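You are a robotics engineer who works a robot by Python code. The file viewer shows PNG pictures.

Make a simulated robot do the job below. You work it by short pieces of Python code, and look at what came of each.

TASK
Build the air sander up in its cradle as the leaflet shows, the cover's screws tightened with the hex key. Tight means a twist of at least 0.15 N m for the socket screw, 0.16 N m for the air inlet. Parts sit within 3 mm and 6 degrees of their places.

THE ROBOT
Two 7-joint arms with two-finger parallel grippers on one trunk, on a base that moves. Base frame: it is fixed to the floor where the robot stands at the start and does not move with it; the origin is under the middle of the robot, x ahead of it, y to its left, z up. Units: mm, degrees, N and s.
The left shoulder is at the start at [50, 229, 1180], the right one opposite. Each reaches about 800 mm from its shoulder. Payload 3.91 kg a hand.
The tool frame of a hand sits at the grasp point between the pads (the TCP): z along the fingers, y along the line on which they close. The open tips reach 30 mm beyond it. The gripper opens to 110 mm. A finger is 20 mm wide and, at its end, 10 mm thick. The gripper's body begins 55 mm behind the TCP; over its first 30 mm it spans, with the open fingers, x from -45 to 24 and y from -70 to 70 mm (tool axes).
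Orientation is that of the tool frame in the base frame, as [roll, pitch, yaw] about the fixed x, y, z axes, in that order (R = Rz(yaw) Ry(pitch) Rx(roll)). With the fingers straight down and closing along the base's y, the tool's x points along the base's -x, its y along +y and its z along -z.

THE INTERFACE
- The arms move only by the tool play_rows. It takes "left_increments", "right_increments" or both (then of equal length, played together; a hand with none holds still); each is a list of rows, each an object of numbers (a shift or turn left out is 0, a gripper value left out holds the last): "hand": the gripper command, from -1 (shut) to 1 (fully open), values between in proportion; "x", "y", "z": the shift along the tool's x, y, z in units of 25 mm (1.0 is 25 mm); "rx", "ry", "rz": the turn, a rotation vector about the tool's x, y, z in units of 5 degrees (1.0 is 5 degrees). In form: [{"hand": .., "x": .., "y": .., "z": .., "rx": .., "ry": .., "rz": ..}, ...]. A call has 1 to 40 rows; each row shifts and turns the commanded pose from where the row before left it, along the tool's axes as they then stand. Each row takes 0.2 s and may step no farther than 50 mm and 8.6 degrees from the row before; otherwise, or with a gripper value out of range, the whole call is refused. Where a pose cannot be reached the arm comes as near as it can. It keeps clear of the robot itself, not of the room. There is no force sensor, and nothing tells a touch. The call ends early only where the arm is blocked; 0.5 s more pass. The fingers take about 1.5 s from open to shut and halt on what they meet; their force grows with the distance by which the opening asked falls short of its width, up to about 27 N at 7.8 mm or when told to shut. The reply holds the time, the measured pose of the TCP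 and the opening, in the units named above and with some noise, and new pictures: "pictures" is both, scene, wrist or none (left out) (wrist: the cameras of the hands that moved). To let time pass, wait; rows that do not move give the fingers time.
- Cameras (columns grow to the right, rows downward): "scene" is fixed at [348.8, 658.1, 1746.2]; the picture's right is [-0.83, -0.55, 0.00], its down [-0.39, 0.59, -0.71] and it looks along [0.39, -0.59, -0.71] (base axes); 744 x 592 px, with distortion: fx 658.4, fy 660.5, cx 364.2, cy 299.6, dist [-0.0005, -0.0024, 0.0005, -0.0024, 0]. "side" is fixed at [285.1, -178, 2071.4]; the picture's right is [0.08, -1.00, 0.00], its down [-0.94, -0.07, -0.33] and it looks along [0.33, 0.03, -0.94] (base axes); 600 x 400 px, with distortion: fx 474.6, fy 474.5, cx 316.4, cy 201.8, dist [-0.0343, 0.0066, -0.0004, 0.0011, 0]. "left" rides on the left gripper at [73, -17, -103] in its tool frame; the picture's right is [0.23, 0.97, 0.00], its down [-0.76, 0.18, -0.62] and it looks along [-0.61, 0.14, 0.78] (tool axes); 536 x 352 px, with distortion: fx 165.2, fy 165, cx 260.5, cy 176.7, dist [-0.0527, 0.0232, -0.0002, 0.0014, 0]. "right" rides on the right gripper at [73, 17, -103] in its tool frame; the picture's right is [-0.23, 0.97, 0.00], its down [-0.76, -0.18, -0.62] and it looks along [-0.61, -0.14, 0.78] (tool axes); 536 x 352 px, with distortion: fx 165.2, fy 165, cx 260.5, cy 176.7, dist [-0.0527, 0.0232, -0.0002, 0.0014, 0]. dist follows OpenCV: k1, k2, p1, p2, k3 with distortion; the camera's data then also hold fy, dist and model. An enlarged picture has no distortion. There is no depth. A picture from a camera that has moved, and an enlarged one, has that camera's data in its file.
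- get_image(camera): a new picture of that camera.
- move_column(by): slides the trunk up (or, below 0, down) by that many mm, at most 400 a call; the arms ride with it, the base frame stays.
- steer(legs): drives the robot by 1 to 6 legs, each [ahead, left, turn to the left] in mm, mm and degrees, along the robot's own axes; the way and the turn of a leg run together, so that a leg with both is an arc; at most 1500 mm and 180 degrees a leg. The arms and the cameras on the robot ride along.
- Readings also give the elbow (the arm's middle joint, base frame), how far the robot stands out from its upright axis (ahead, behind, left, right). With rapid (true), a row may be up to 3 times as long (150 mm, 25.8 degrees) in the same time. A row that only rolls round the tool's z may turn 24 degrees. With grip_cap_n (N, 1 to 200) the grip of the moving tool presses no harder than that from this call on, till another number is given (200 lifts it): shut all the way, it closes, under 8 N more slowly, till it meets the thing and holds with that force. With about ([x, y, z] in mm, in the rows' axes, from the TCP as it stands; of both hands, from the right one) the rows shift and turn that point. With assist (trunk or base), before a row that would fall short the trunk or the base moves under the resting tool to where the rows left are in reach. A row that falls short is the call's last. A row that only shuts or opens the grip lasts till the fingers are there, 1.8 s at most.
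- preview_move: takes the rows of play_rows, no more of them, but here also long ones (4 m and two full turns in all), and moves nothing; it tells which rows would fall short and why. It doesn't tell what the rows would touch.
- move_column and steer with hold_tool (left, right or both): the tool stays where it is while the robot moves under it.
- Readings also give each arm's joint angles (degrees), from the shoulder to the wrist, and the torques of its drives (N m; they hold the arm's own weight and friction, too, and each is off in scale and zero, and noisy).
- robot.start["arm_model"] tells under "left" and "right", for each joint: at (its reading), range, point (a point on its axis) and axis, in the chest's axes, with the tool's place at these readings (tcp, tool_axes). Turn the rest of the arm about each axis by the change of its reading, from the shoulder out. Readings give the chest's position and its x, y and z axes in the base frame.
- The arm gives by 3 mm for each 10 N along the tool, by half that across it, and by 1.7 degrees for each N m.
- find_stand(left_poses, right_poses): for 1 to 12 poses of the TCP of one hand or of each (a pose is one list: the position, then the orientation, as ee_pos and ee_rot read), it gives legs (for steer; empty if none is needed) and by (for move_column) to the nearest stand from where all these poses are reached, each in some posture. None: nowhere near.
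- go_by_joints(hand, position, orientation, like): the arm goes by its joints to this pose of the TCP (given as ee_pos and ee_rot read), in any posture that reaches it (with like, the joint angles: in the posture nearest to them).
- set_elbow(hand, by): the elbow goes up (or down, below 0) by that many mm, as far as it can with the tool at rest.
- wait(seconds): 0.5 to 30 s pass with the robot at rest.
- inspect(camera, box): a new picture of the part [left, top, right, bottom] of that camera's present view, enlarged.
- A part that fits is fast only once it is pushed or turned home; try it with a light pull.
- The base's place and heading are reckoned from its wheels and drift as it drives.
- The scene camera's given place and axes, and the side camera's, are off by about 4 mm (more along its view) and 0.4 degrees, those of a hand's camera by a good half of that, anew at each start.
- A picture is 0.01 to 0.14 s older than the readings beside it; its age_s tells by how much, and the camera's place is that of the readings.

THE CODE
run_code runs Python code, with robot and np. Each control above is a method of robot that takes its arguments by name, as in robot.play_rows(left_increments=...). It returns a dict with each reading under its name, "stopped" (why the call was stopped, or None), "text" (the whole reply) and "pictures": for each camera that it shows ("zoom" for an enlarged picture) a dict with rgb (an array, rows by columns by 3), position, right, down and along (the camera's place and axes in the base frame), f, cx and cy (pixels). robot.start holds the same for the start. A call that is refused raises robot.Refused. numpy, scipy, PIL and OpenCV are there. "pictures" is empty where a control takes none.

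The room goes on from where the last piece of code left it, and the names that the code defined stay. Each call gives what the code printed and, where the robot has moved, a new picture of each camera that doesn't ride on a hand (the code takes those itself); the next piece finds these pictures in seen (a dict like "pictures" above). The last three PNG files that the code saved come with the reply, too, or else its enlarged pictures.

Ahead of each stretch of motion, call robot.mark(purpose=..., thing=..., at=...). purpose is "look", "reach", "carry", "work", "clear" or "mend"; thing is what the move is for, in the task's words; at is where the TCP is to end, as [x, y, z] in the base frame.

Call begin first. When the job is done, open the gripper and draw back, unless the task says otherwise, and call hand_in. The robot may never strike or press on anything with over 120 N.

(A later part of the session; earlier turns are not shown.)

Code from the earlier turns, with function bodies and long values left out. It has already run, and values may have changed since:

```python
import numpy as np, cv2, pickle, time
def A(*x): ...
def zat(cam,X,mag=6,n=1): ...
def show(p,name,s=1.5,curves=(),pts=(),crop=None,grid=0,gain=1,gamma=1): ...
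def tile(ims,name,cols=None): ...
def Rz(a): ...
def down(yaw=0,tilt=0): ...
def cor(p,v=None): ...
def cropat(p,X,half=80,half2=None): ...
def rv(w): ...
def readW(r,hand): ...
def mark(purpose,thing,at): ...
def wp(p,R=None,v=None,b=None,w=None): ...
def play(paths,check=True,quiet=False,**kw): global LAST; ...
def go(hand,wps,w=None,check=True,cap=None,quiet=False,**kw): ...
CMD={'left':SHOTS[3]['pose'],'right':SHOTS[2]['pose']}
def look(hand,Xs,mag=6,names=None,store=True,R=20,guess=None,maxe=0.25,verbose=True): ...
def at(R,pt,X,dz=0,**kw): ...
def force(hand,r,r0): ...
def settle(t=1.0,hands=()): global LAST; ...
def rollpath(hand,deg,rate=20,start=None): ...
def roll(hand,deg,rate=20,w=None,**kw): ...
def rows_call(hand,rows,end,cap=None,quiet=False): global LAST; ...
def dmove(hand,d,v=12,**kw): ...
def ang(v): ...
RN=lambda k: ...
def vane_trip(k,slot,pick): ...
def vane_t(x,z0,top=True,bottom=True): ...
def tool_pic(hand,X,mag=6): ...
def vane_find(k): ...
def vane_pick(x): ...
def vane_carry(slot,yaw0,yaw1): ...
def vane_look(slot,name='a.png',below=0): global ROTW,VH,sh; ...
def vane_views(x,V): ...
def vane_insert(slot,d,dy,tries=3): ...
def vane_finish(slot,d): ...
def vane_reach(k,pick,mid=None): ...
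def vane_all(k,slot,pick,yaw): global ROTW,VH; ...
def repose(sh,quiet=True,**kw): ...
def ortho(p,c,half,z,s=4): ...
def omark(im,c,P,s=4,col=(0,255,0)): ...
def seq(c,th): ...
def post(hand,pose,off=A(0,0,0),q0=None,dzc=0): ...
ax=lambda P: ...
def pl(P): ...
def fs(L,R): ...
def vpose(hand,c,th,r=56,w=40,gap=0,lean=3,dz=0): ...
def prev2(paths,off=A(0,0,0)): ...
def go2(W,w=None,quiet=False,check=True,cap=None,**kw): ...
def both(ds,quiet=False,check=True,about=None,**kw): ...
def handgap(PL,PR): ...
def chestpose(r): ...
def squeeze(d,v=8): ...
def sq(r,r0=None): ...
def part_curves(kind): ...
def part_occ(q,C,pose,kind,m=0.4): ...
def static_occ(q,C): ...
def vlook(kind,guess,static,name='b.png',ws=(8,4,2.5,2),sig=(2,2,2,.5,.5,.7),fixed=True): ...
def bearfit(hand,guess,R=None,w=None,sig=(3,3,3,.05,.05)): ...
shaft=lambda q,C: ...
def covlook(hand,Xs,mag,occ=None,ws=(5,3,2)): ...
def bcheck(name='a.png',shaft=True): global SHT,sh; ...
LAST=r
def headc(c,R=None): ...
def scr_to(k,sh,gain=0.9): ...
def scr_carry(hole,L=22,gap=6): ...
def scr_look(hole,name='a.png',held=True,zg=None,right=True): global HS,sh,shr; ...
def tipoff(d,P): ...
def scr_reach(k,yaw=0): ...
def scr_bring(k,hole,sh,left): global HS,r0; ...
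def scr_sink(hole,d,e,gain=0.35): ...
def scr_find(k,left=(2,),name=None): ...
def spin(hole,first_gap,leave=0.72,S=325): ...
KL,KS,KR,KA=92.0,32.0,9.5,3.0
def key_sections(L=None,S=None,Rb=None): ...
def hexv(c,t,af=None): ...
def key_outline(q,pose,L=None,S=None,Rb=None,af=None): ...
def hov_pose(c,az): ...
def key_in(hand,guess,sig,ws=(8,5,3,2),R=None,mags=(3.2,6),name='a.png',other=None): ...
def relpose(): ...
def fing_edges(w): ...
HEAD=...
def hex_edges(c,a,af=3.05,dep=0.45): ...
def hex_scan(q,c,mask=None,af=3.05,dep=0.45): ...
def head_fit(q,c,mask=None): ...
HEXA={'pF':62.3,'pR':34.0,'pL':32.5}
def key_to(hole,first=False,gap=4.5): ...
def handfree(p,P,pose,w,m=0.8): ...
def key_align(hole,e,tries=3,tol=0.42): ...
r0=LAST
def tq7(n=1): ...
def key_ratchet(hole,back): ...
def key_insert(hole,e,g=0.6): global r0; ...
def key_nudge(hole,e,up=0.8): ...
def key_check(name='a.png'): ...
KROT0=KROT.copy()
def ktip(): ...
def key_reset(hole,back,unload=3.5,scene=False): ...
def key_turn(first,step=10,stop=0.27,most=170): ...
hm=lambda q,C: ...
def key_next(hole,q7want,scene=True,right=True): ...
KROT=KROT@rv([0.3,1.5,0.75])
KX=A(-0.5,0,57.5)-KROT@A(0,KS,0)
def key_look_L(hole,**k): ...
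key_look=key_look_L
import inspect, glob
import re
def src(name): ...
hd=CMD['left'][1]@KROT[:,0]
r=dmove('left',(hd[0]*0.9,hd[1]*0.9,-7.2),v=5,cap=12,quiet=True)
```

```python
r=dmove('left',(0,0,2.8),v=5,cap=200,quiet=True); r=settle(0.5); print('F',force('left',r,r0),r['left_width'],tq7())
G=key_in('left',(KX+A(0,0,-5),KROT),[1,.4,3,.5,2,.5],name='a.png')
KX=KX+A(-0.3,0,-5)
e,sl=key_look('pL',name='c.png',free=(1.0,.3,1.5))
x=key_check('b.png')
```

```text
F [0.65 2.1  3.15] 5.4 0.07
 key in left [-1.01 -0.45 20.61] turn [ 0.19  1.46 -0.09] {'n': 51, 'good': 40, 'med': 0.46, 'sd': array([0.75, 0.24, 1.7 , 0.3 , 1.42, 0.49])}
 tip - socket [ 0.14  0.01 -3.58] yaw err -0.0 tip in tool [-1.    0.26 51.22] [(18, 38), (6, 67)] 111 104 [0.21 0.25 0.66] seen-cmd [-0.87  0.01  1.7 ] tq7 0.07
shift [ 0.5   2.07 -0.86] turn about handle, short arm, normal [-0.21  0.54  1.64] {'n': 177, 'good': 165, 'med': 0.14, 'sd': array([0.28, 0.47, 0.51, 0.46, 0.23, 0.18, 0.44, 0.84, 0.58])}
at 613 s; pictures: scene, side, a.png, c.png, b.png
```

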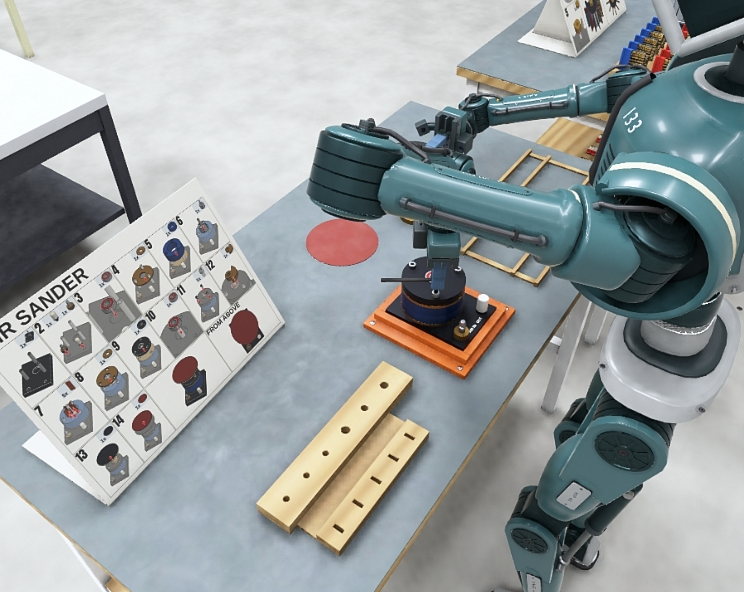

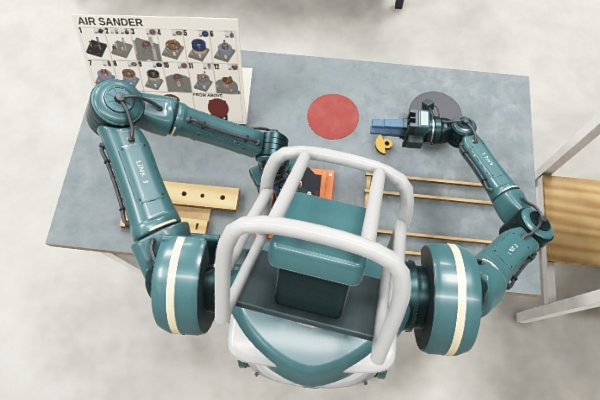

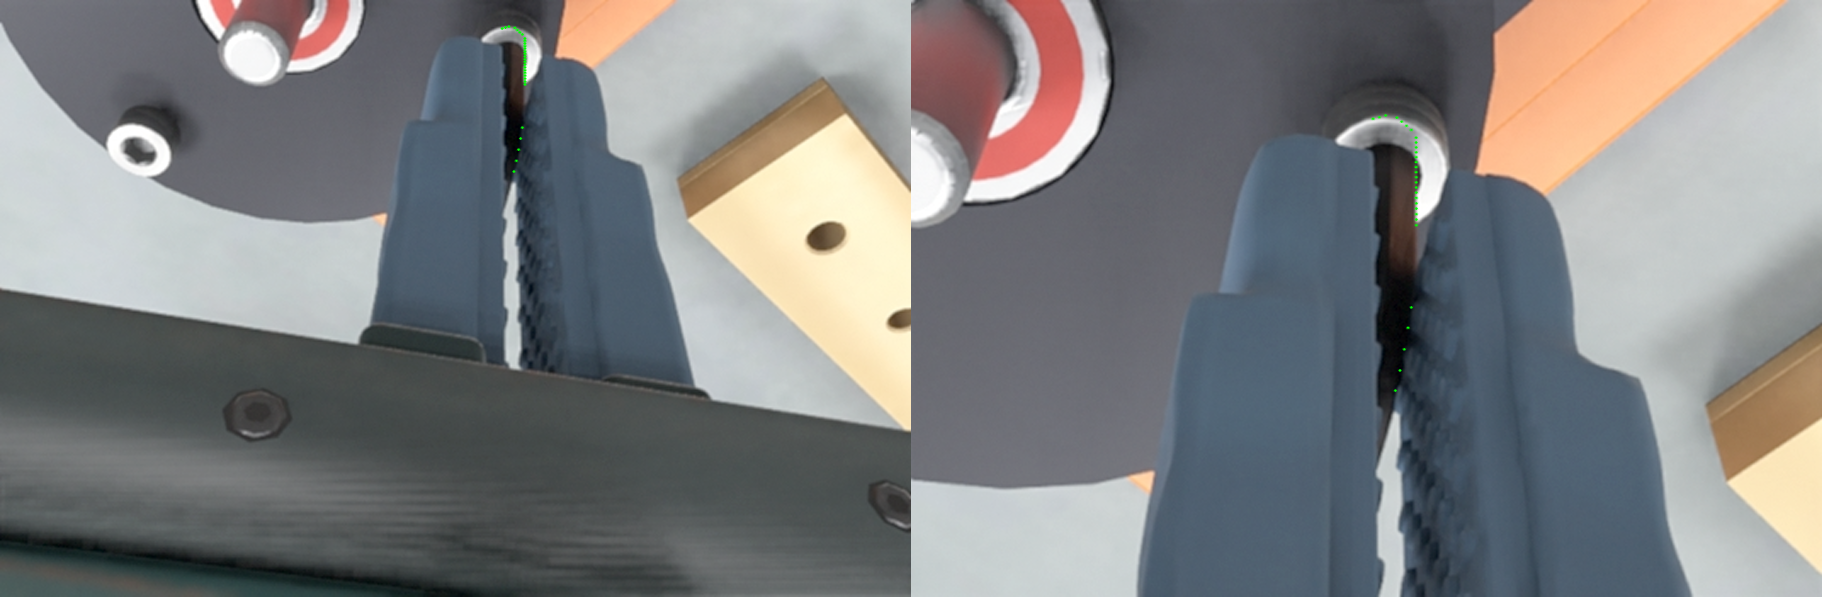

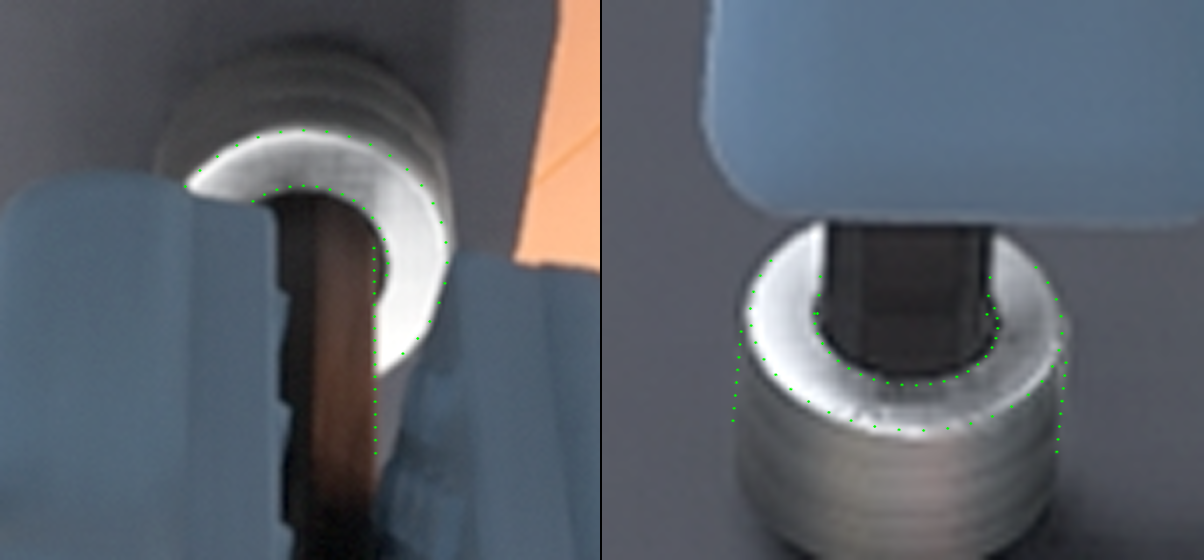

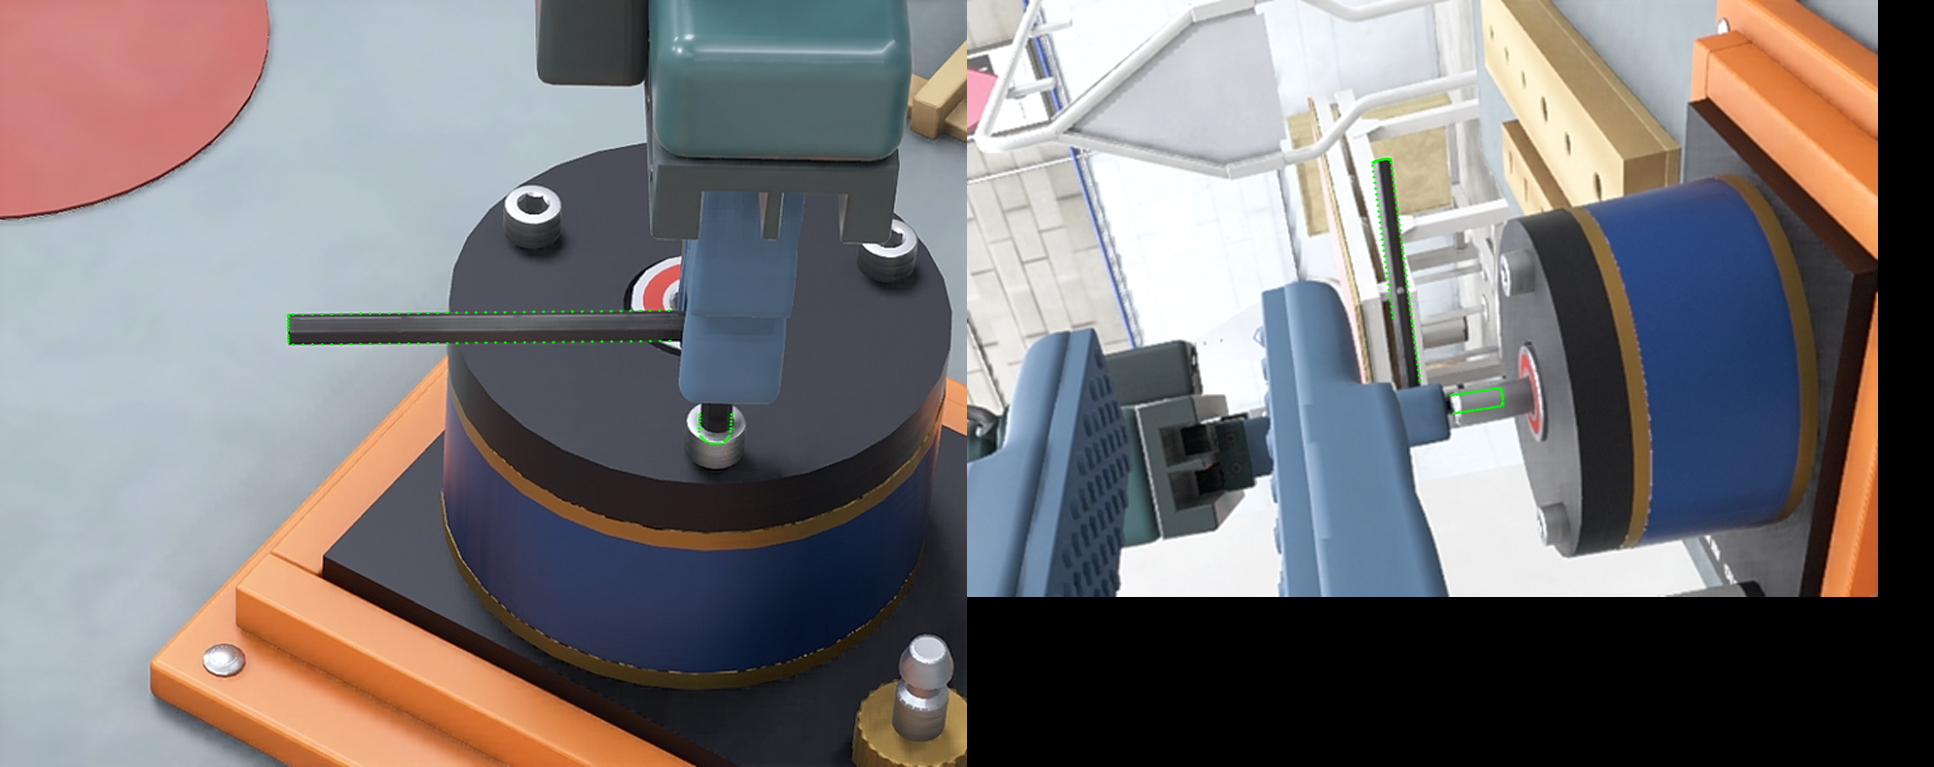

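```python
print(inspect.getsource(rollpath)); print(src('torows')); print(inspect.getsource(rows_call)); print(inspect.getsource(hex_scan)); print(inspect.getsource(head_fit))
print(CMD['left'],readW(LAST,'left'),sl['pose'],KS,KROT0)
```

```text
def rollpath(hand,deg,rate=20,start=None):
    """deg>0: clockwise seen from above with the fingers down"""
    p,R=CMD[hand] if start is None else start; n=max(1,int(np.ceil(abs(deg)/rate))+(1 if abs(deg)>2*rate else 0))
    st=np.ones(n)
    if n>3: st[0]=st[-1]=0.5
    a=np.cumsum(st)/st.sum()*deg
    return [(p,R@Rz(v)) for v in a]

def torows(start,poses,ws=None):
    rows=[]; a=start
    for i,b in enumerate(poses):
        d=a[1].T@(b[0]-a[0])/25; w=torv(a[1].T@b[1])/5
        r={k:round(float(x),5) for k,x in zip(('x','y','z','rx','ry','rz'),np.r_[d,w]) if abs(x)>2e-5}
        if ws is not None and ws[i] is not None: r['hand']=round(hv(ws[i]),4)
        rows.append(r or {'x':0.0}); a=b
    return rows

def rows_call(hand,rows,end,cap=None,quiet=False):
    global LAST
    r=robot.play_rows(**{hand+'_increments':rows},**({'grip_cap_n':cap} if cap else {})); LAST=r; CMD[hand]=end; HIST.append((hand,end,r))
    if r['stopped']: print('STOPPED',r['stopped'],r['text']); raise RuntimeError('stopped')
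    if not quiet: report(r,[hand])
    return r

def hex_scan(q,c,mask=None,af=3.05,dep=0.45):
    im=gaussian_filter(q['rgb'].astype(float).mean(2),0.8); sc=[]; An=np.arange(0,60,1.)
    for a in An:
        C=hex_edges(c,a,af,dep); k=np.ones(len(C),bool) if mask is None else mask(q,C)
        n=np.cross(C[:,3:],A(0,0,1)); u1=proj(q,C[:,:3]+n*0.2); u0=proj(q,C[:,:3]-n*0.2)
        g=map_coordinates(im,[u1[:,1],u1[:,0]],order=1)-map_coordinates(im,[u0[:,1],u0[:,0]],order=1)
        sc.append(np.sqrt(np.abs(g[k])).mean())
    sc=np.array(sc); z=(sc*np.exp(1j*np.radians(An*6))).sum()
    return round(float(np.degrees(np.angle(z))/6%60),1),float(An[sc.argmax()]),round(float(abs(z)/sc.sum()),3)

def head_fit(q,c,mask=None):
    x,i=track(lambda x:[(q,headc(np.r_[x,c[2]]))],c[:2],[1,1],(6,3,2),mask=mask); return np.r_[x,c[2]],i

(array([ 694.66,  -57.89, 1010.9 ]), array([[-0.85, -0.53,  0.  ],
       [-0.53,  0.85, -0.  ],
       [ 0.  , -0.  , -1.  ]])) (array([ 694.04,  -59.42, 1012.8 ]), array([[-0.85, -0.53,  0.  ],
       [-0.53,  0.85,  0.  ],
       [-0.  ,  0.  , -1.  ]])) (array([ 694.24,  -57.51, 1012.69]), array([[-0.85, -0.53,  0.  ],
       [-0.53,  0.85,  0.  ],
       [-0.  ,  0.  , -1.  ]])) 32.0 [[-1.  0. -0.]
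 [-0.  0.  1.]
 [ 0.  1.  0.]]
at 613 s; pictures: none, as the robot has not moved
```

```python
tip=ktip()+A(0,0,0.3); KROT=rv([0,1.5,0])@KROT; KX=tip-KROT@A(0,KS,0); print(KX,KROT)
_rollpath=rollpath
def kroll(deg,rate=8.4,dz=0,**kw):
    """turn the left hand about the key's tip"""
    p,R=CMD['left']; t=ktip()*A(1,1,0); ps=_rollpath('left',deg,min(rate,8.4)); n=len(ps)
    return play({'left':([(p+R@t-R2@t+A(0,0,dz*(i+1)/n),R2) for i,(_,R2) in enumerate(ps)],None)},quiet=True,**kw)
mark('work','socket screw',CMD['left'][0])
log=[]
for a in (100,70,50):
    r=kroll(a,dz=-0.15); log.append((a,tq7(),r['left_width'],force('left',r,r0).round(1).tolist(),r['left_joint angles'][6])); print(log[-1])
    if tq7()<-0.1: break
```

```text
[-2.24 -0.41 19.56] [[-1.    0.04  0.01]
 [ 0.01  0.02  1.  ]
 [ 0.04  1.   -0.02]]
(100, 0.04, 5.4, [-0.3, 0.9, 5.2], 21.9)
(70, 0.03, 5.4, [0.0, 1.1, 5.7], -48.4)
(50, 0.05, 5.4, [1.6, 1.7, 3.9], -98.5)
at 620 s; pictures: scene, side
```

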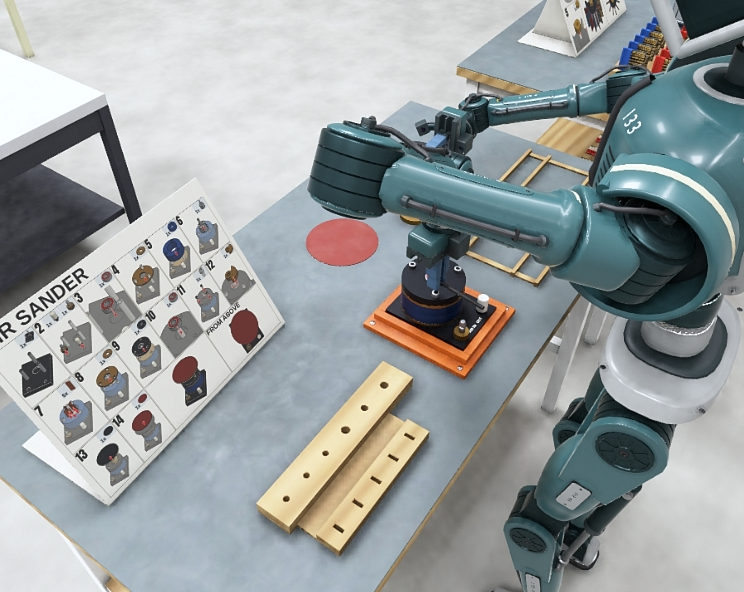

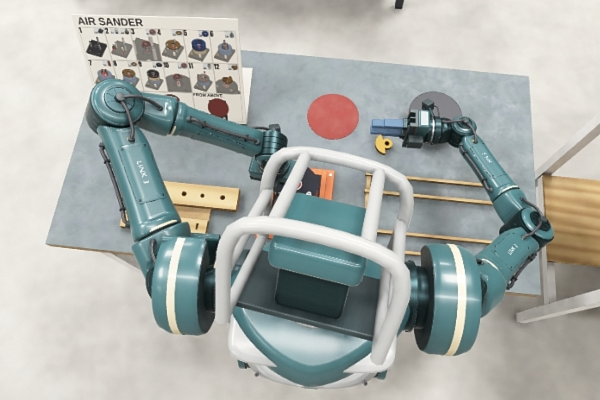

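```python
for a in (38,28):
    r=kroll(a,dz=0); log.append((a,tq7(),r['left_width'],force('left',r,r0).round(1).tolist(),r['left_joint angles'][6])); print(log[-1])
    if tq7()<-0.12: break
HEXA['pL']=ang(readW(LAST,'left')[1]@KROT[:,0])
e,sl=key_look('pL')
```

```text
(38, 0.03, 5.4, [2.1, 1.1, 0.6], -136.5)
(28, 0.0, 5.4, [0.4, 0.9, 5.6], -164.0)
 tip - socket [-0.83  0.74 -5.51] yaw err 0.0 tip in tool [-1.01  0.22 51.53] [(16, 34), (19, 66)] 99 79 [0.21 0.3  0.72] seen-cmd [-1.76  0.64  0.52] tq7 0.0
at 623 s; pictures: scene, side, a.png
```

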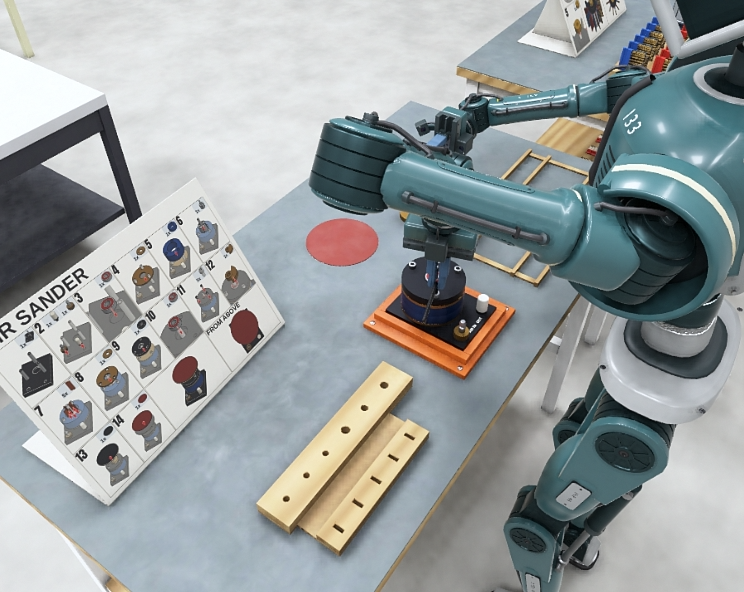

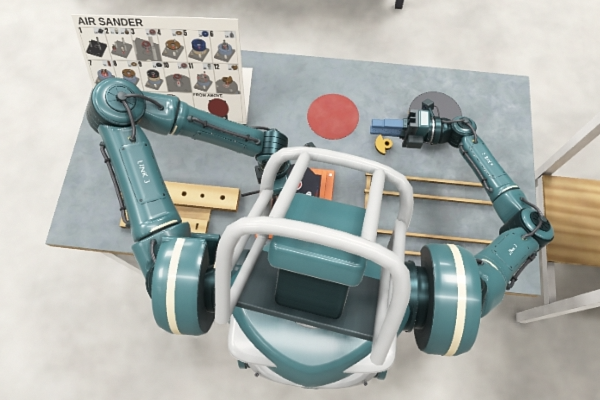

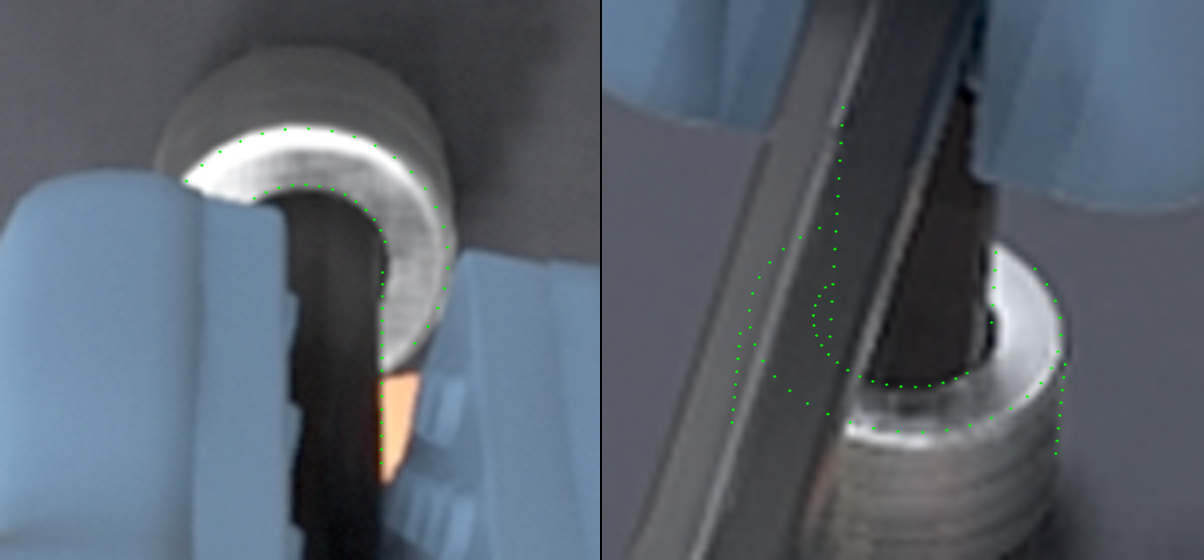

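```python
print(HEAD['pL']); HEAD['pL']=HEAD['pL']-A(0,0,1.0)
def key_out(hole,unload=2.5):
    kroll(-unload,rate=4); t=tq7(); HEXA[hole]=ang(readW(LAST,'left')[1]@KROT[:,0])+1.0
    r=dmove('left',(0,0,2.5),v=8,quiet=True); F=force('left',r,r0); print('unloaded',t,'F after 2.5 mm',F); return F
F=key_out('pL')
if F[2]>-4:
    dmove('left',(0,0,4.3),v=14,quiet=True); print('F',force('left',LAST,r0))
    p,R=CMD['left']; t=ktip()*A(1,1,0)
    roll('left',-200,rate=22,quiet=True)
    R2=R@Rz(-241); go('left',[wp(p+R@t-R2@t,R2)],quiet=True); settle(0.5)
    e,sl=key_look('pL',free=(.3,.3,.3))
```

```text
[694.41 -57.04 964.96]
unloaded 0.1 F after 2.5 mm [-0.17  1.19 -1.75]
F [ 0.17 -0.05  0.23]
 tip - socket [-0.57 -0.82  0.98] yaw err 0.1 tip in tool [-0.73 -0.01 51.62] [(30, 39), (23, 72)] 150 136 [0.15 0.06 0.31] seen-cmd [-1.19 -0.51 -0.68] tq7 0.03
at 630 s; pictures: scene, side, a.png
```

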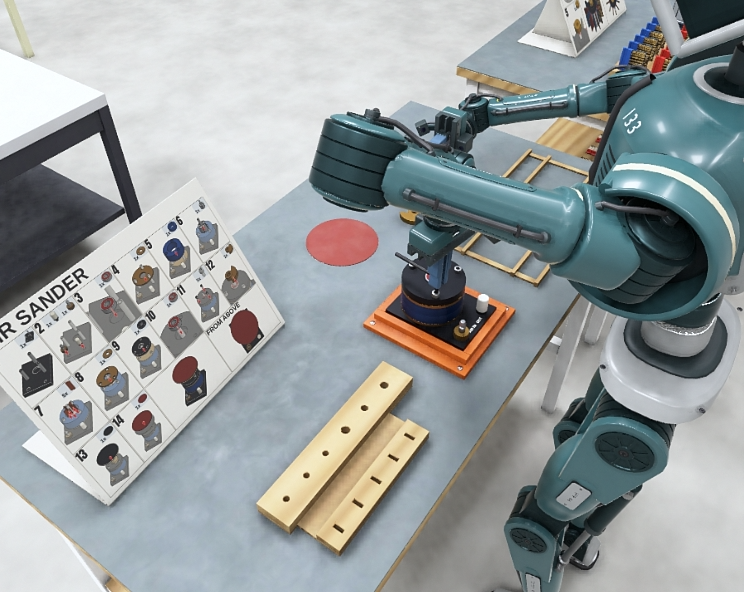

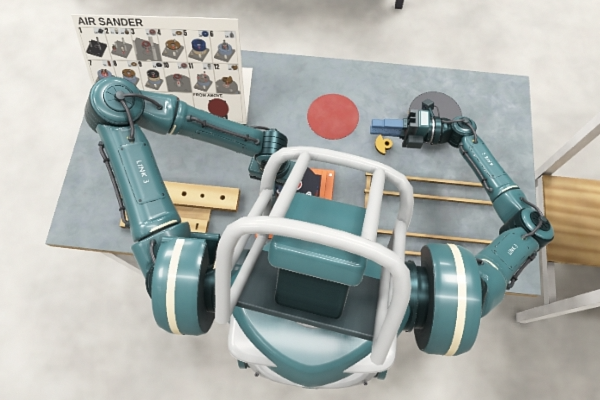

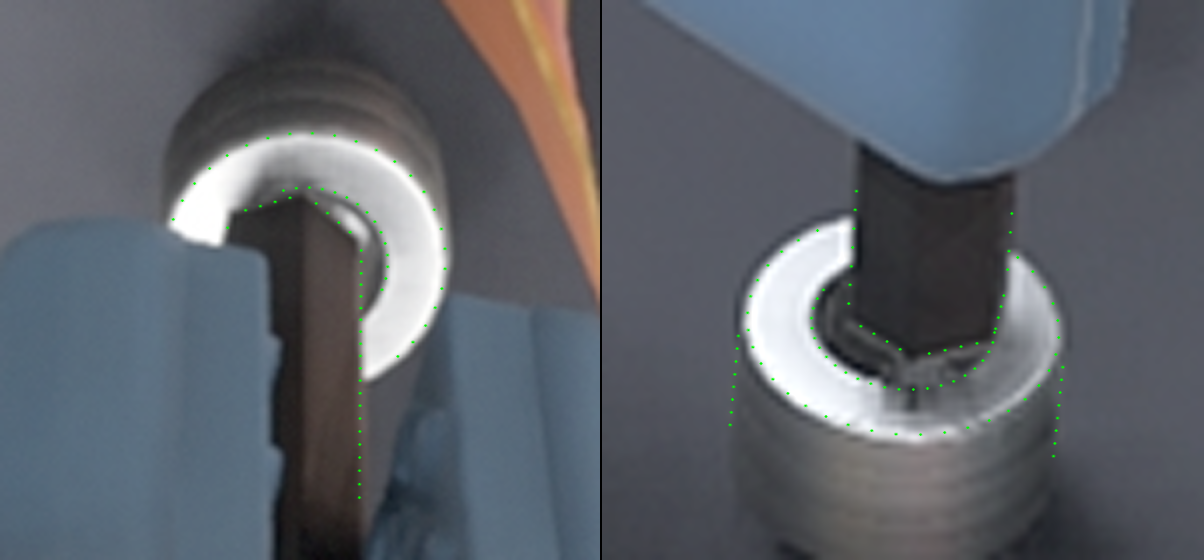

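```python
r0=LAST
dmove('left',(-e[0]*0.75,-e[1]*0.75,-0.1),v=5,quiet=True); settle(0.5); e,sl=key_look('pL')
if np.linalg.norm(e[:2])<0.5:
    e,ok=key_insert('pL',e); print(ok)
```

```text
tip - socket [ 0.31 -0.2   0.86] yaw err 0.1 tip in tool [-0.7  -0.02 51.62] [(31, 45), (23, 71)] 153 142 [0.13 0.05 0.27] seen-cmd [-0.66 -0.5  -0.7 ] tq7 0.08
F [ 0.17 -0.59  0.58]
 tip - socket [-0.02  0.1  -1.16] yaw err 0.2 tip in tool [-0.69  0.01 51.62] [(20, 30), (9, 70)] 124 109 [0.18 0.07 0.39] seen-cmd [-0.81 -0.29  0.13] tq7 0.08
False
at 632 s; pictures: scene, side, a.png
```

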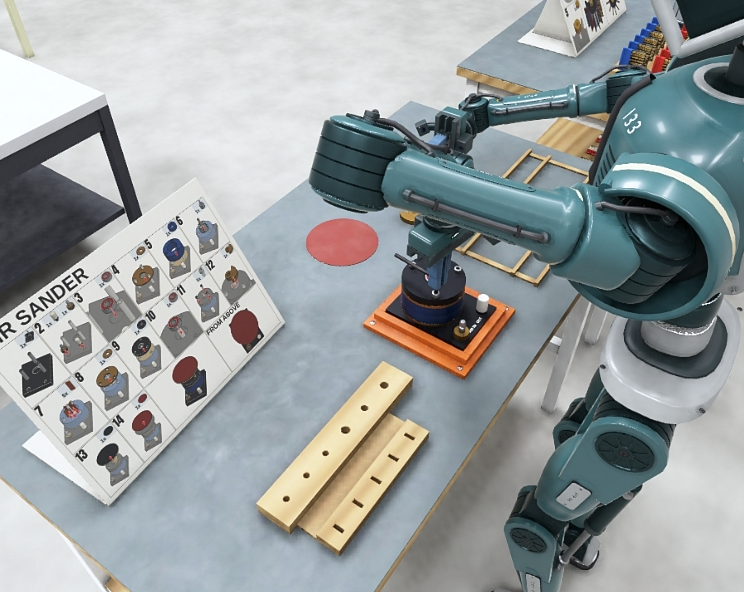

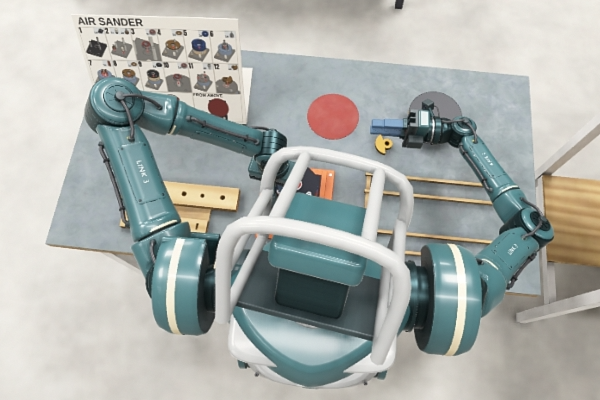

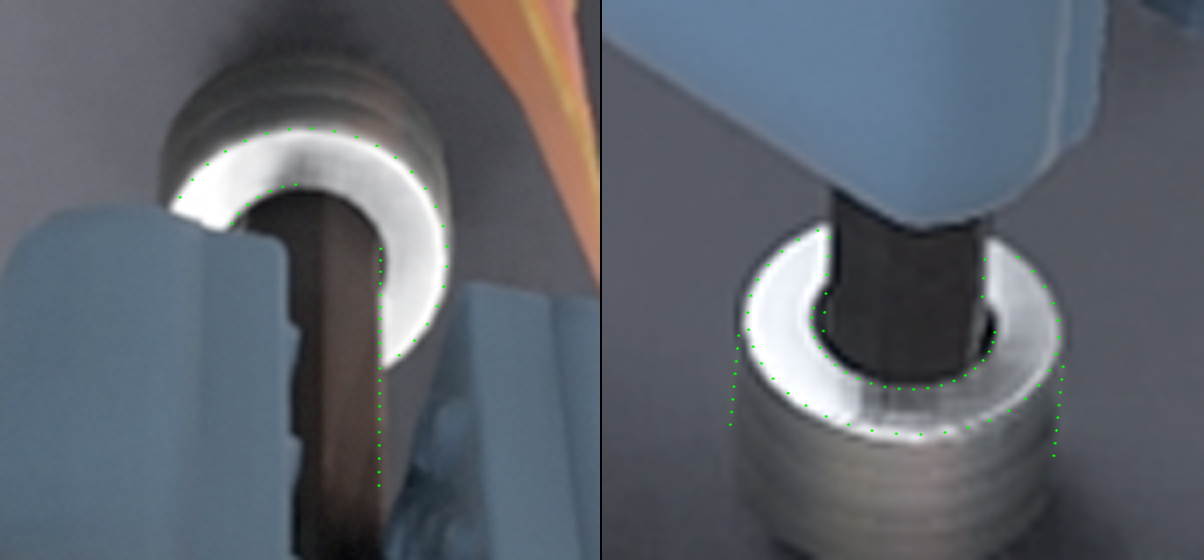

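```python
r=dmove('left',(0,0,-3.5),v=6,quiet=True); F=force('left',r,r0); print('F',F)
def kturn(first,stop=0.27,most=200):
    log=[]; a=0; w0=LAST['left_width']
    if first: kroll(first); a+=first; log.append((a,tq7(),LAST['left_width']))
    while a<=most-8 and LAST['left_width']<w0+0.35:
        t=0.07-np.mean([l[1] for l in log[-2:]]) if log else 0
        if t>=stop or (log and 0.07-log[-1][1]>stop+0.04): break
        s=16 if t<0.11 and a<=most-16 else 8
        kroll(s); a+=s; log.append((a,tq7(),LAST['left_width']))
    print(log,'q7',LAST['left_joint angles'][6],force('left',LAST,r0)); return a
if F[2]<7: a=kturn(24)
```

```text
F [ 0.27 -0.09  1.19]
[(24, -0.04, 5.4), (32, -0.02, 5.4), (48, -0.07, 5.4), (56, -0.09, 5.5), (64, -0.11, 5.4), (72, -0.12, 5.5), (80, -0.16, 5.5), (88, -0.17, 5.5), (96, -0.17, 5.4), (104, -0.2, 5.4), (112, -0.15, 5.8)] q7 -32.6 [2.85 2.9  3.78]
at 640 s; pictures: scene, side
```

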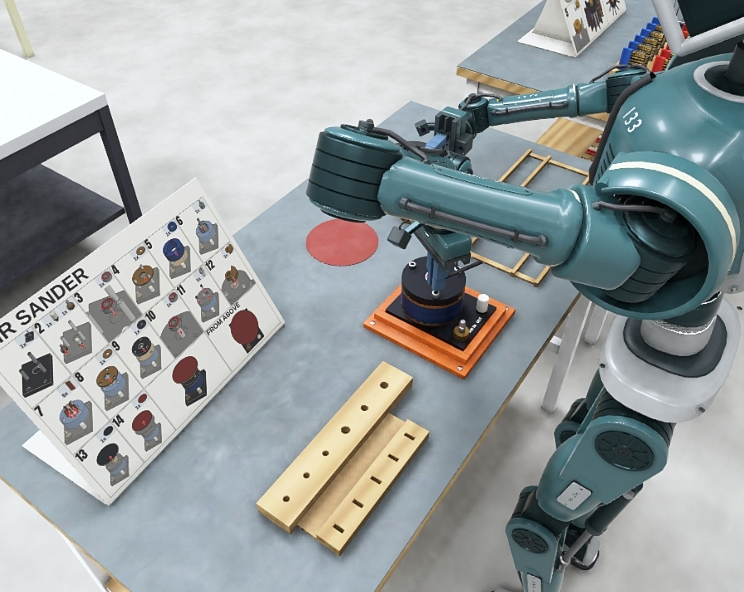

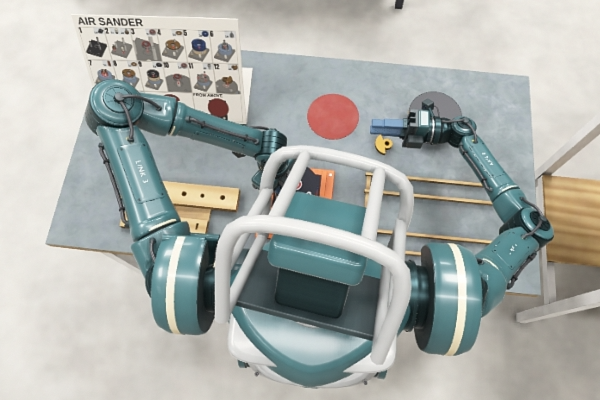

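```python
print([robot.get_image(camera='side').get('left_joint torques') for i in range(1)])
x=key_check('b.png')
q=cor(zat('scene',HEAD['pL'],6,n=3)); tile([show(q,None,1.5,gamma=.8)],'a.png')
print(HEAD,HEXA)
```

```text
[None]
shift [ 0.63 -0.36  0.39] turn about handle, short arm, normal [ 0.33  0.53 -1.5 ] {'n': 56, 'good': 44, 'med': 0.39, 'sd': array([0.5 , 0.58, 0.6 , 0.9 , 0.81, 0.65, 0.59, 0.84, 0.7 ])}
{'pF': array([764.2 , -95.77, 963.7 ]), 'pR': array([ 691.96, -130.85,  963.3 ]), 'pL': array([694.41, -57.04, 963.96])} {'pF': np.float64(-100.04032224603256), 'pR': np.float64(-204.69994983465716), 'pL': np.float64(109.85793093168559)}
at 640 s; pictures: b.png, a.png
```

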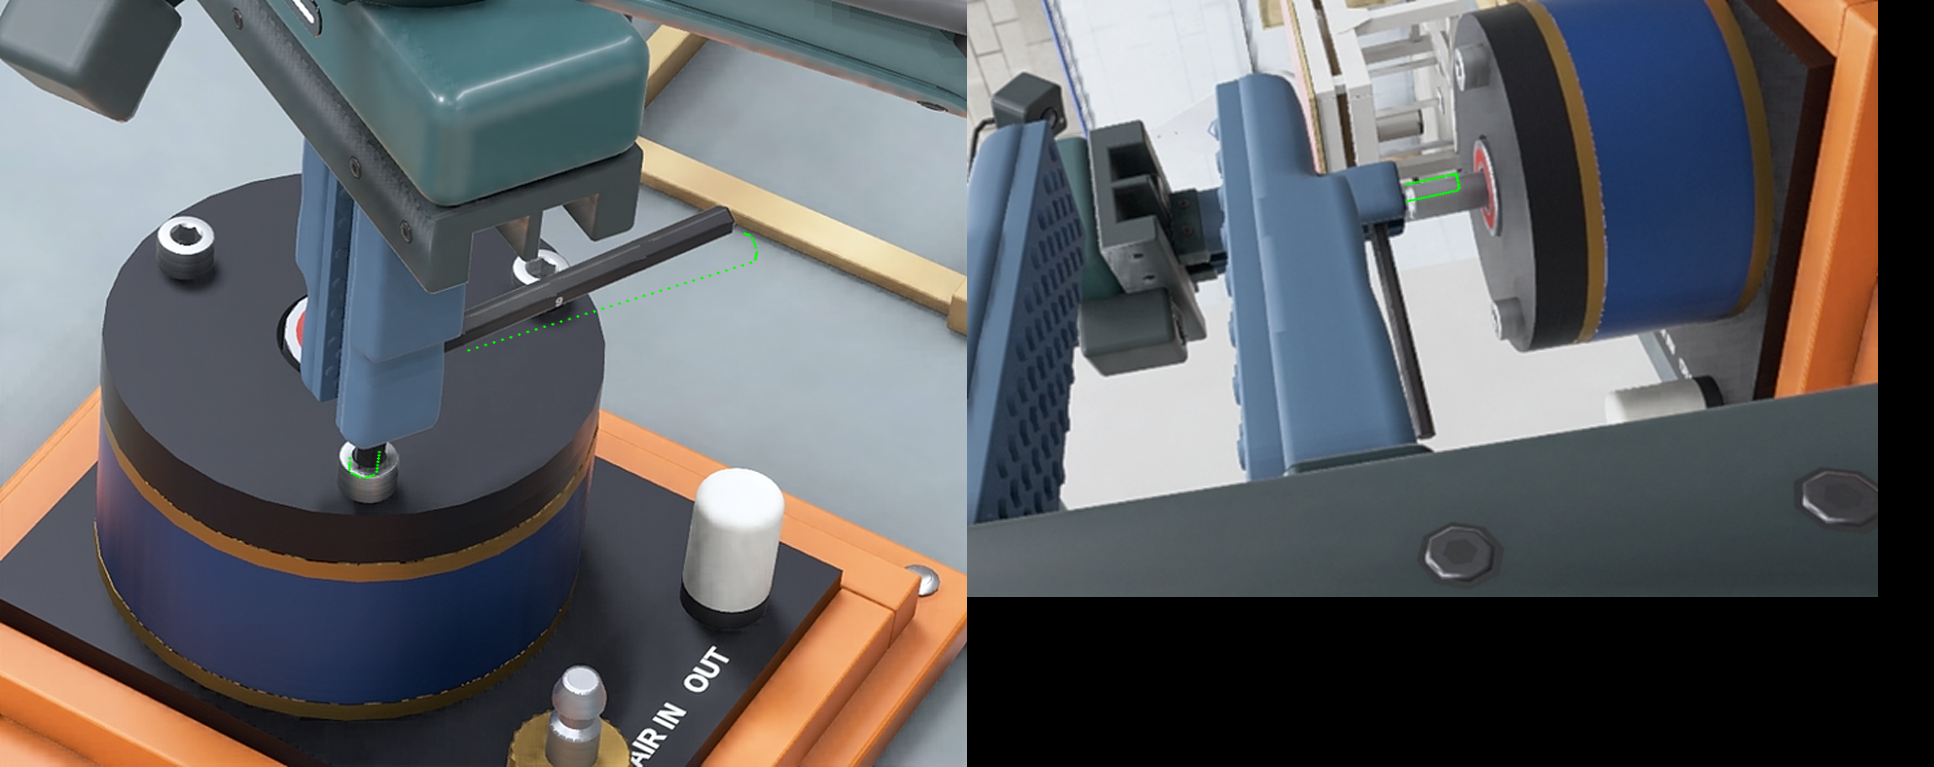

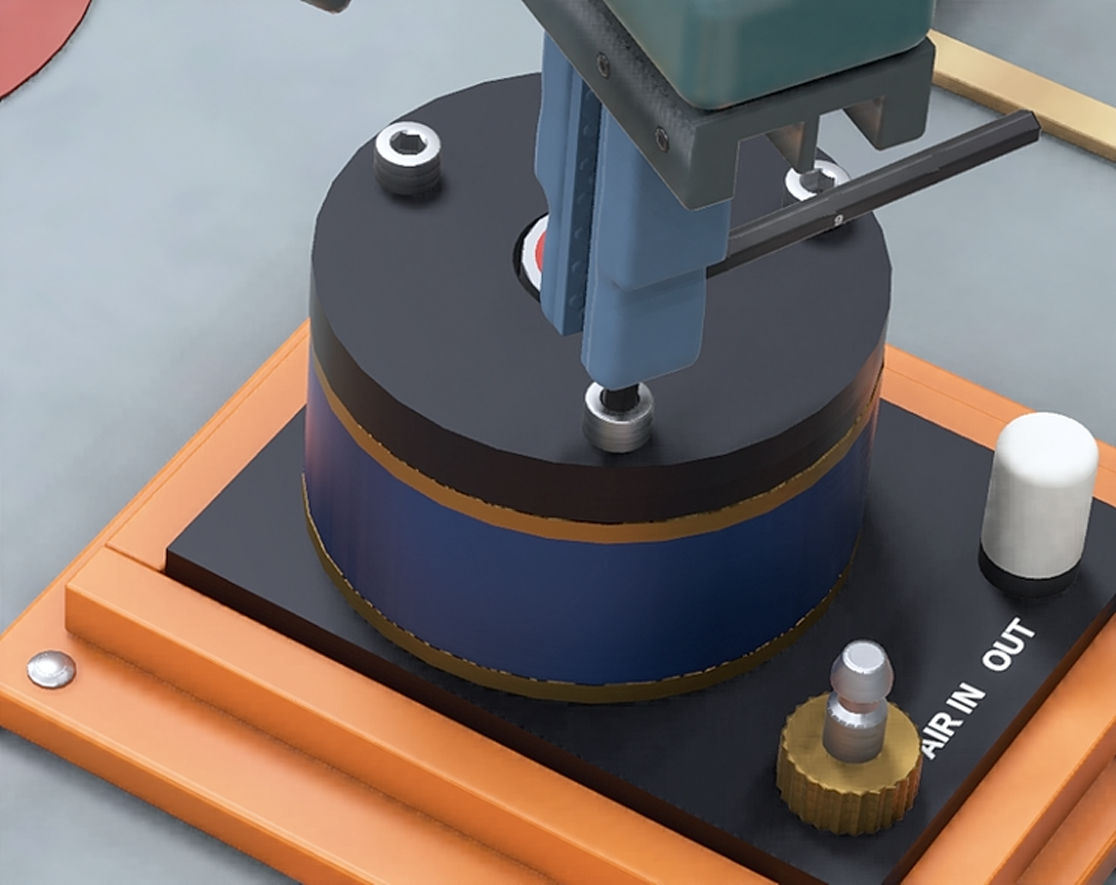

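```python
kroll(-10,rate=5); print(tq7(),LAST['left_width'],force('left',LAST,r0))
x=key_check('b.png')
```

```text
0.08 5.6 [1.46 1.7  1.34]
shift [ 0.13  0.04 -0.07] turn about handle, short arm, normal [ 0.25 -1.12 -0.9 ] {'n': 60, 'good': 49, 'med': 0.36, 'sd': array([0.43, 0.7 , 0.59, 0.59, 0.92, 1.17, 0.59, 0.84, 0.72])}
at 641 s; pictures: scene, side, b.png
```

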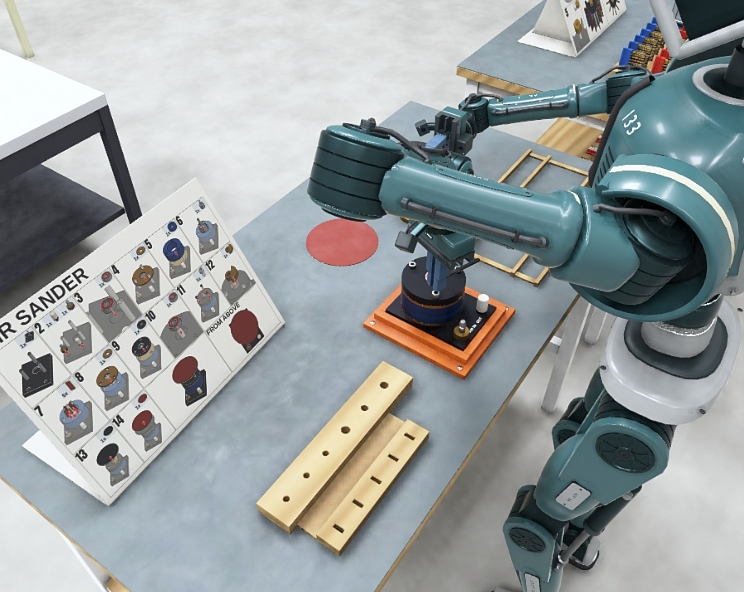

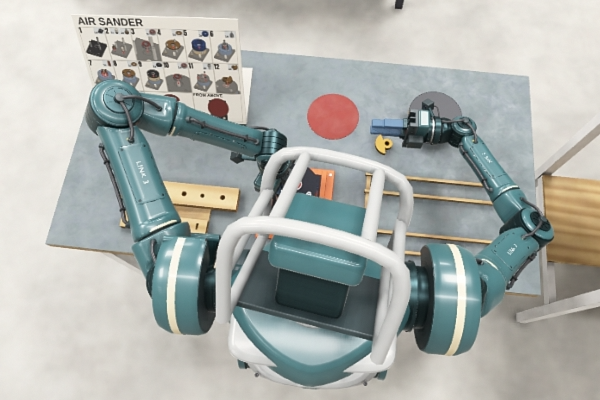

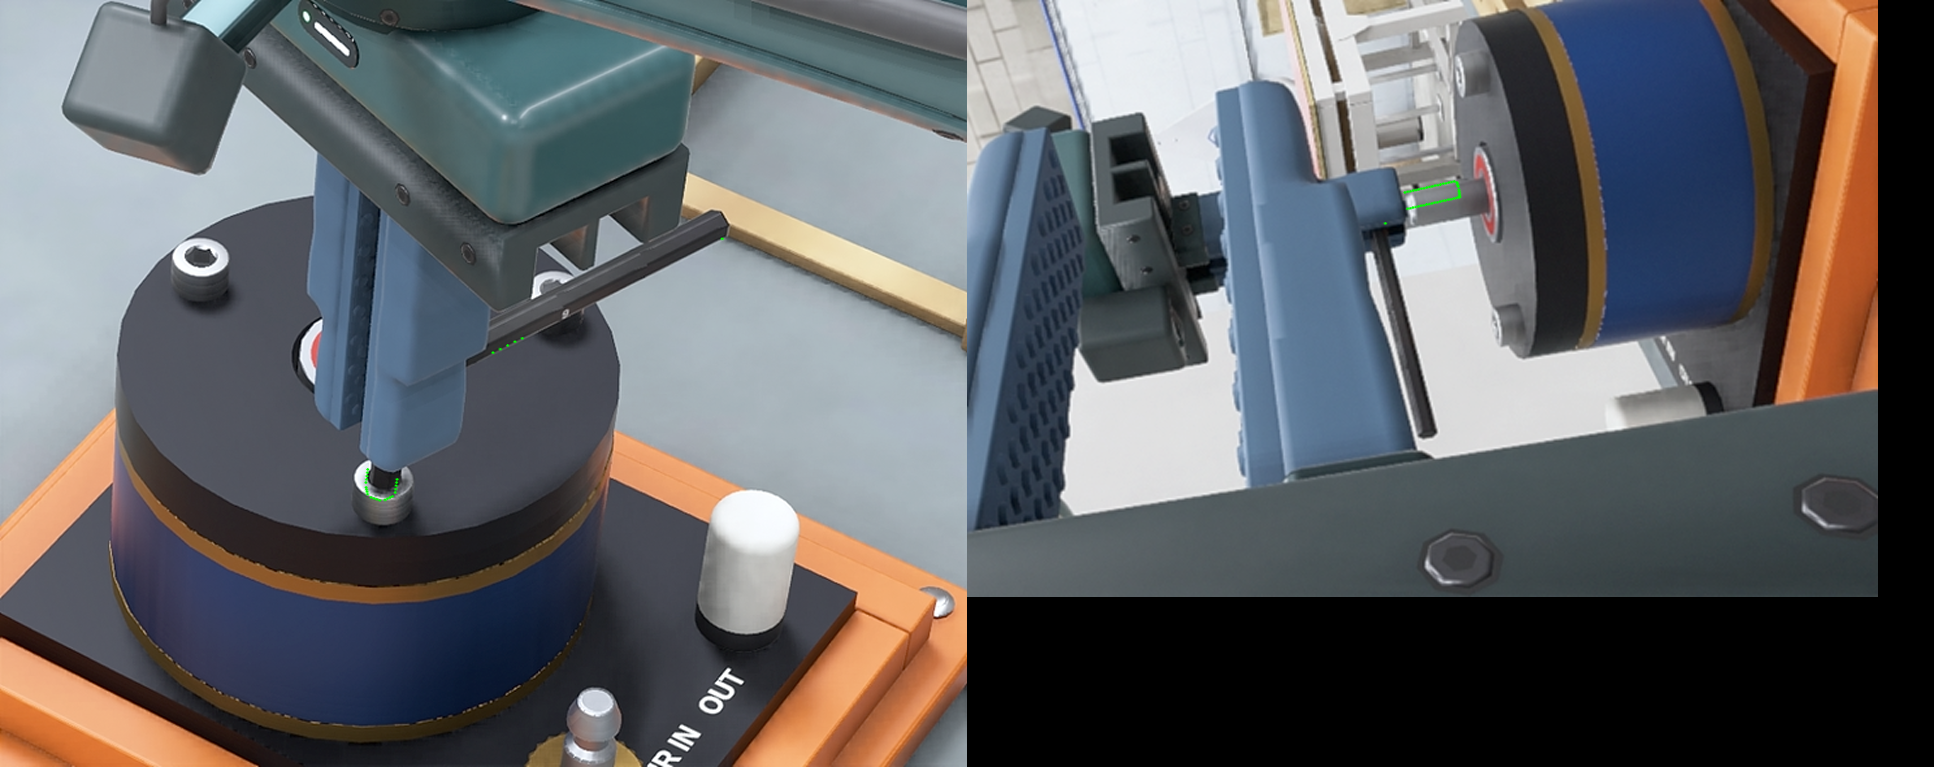

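```python
F=key_out('pL',2.0)
HEAD['pL'][2]=963.6
if F[2]>-4:
    p,R=CMD['left']; Hc=HEAD['pR']; Rs=rv([-0.25,0,0])@down(-72.7)
    mark('carry','hex key',Hc-Rs@ktip())
    go('left',[wp(p+A(0,0,5),R,v=15,b=2),wp(A(p[0],p[1],1044),R,b=8),at(Rs,ktip(),Hc,30,b=10),at(Rs,ktip(),Hc,12,v=45)],v=100,acc=160,quiet=True); settle(0.6,['left'])
    sl=look('left',[Hc,HEAD['pF']],mag=6,names=[],store=False,verbose=False)
    for n,ql in zip(('pR','pF'),sl['q']):
        m=lambda q,C:handfree(q,C,sl['pose'],LAST['left_width'],0)
        try:
            c,i=head_fit(ql,HEAD[n]); print(n,'left',c,hex_scan(ql,c))
        except Exception as ex: print(n,ex)
        qs=cor(zat('scene',HEAD[n],6,n=3)); c,i=head_fit(qs,HEAD[n]); print(n,'scene',c,hex_scan(qs,c))
    tile([show(sl['q'][0],None,4,crop=cropat(sl['q'][0],Hc,75,70),gamma=.7),show(qs,None,1.3,gamma=.8)],'a.png')
    print(LAST['left_width'],ang(sl['pose'][1]@KROT[:,0]))
```

```text
unloaded 0.13 F after 2.5 mm [ 1.08  0.08 -2.25]
 left t=645.4 cmd [ 691.74 -129.97 1026.92] read-cmd [ 0.18  0.84 -0.82  0.38  0.25  0.11] w=5.6 q=[109, 16, -121, 118, 95, -60, 23] tq=[11.61, 0.83, 4.23, -0.43, 0.06, -0.03, 0.08]
pR left [ 692.92 -129.68  963.3 ] (52.8, 55.0, 0.04)
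pR scene [ 692.07 -130.74  963.3 ] (53.9, 57.0, 0.03)
pF left [764.85 -95.04 963.7 ] (26.7, 25.0, 0.057)
pF scene [763.9  -96.12 963.7 ] (25.4, 24.0, 0.04)
5.6 -71.90627422628083
at 645 s; pictures: scene, side, a.png
```

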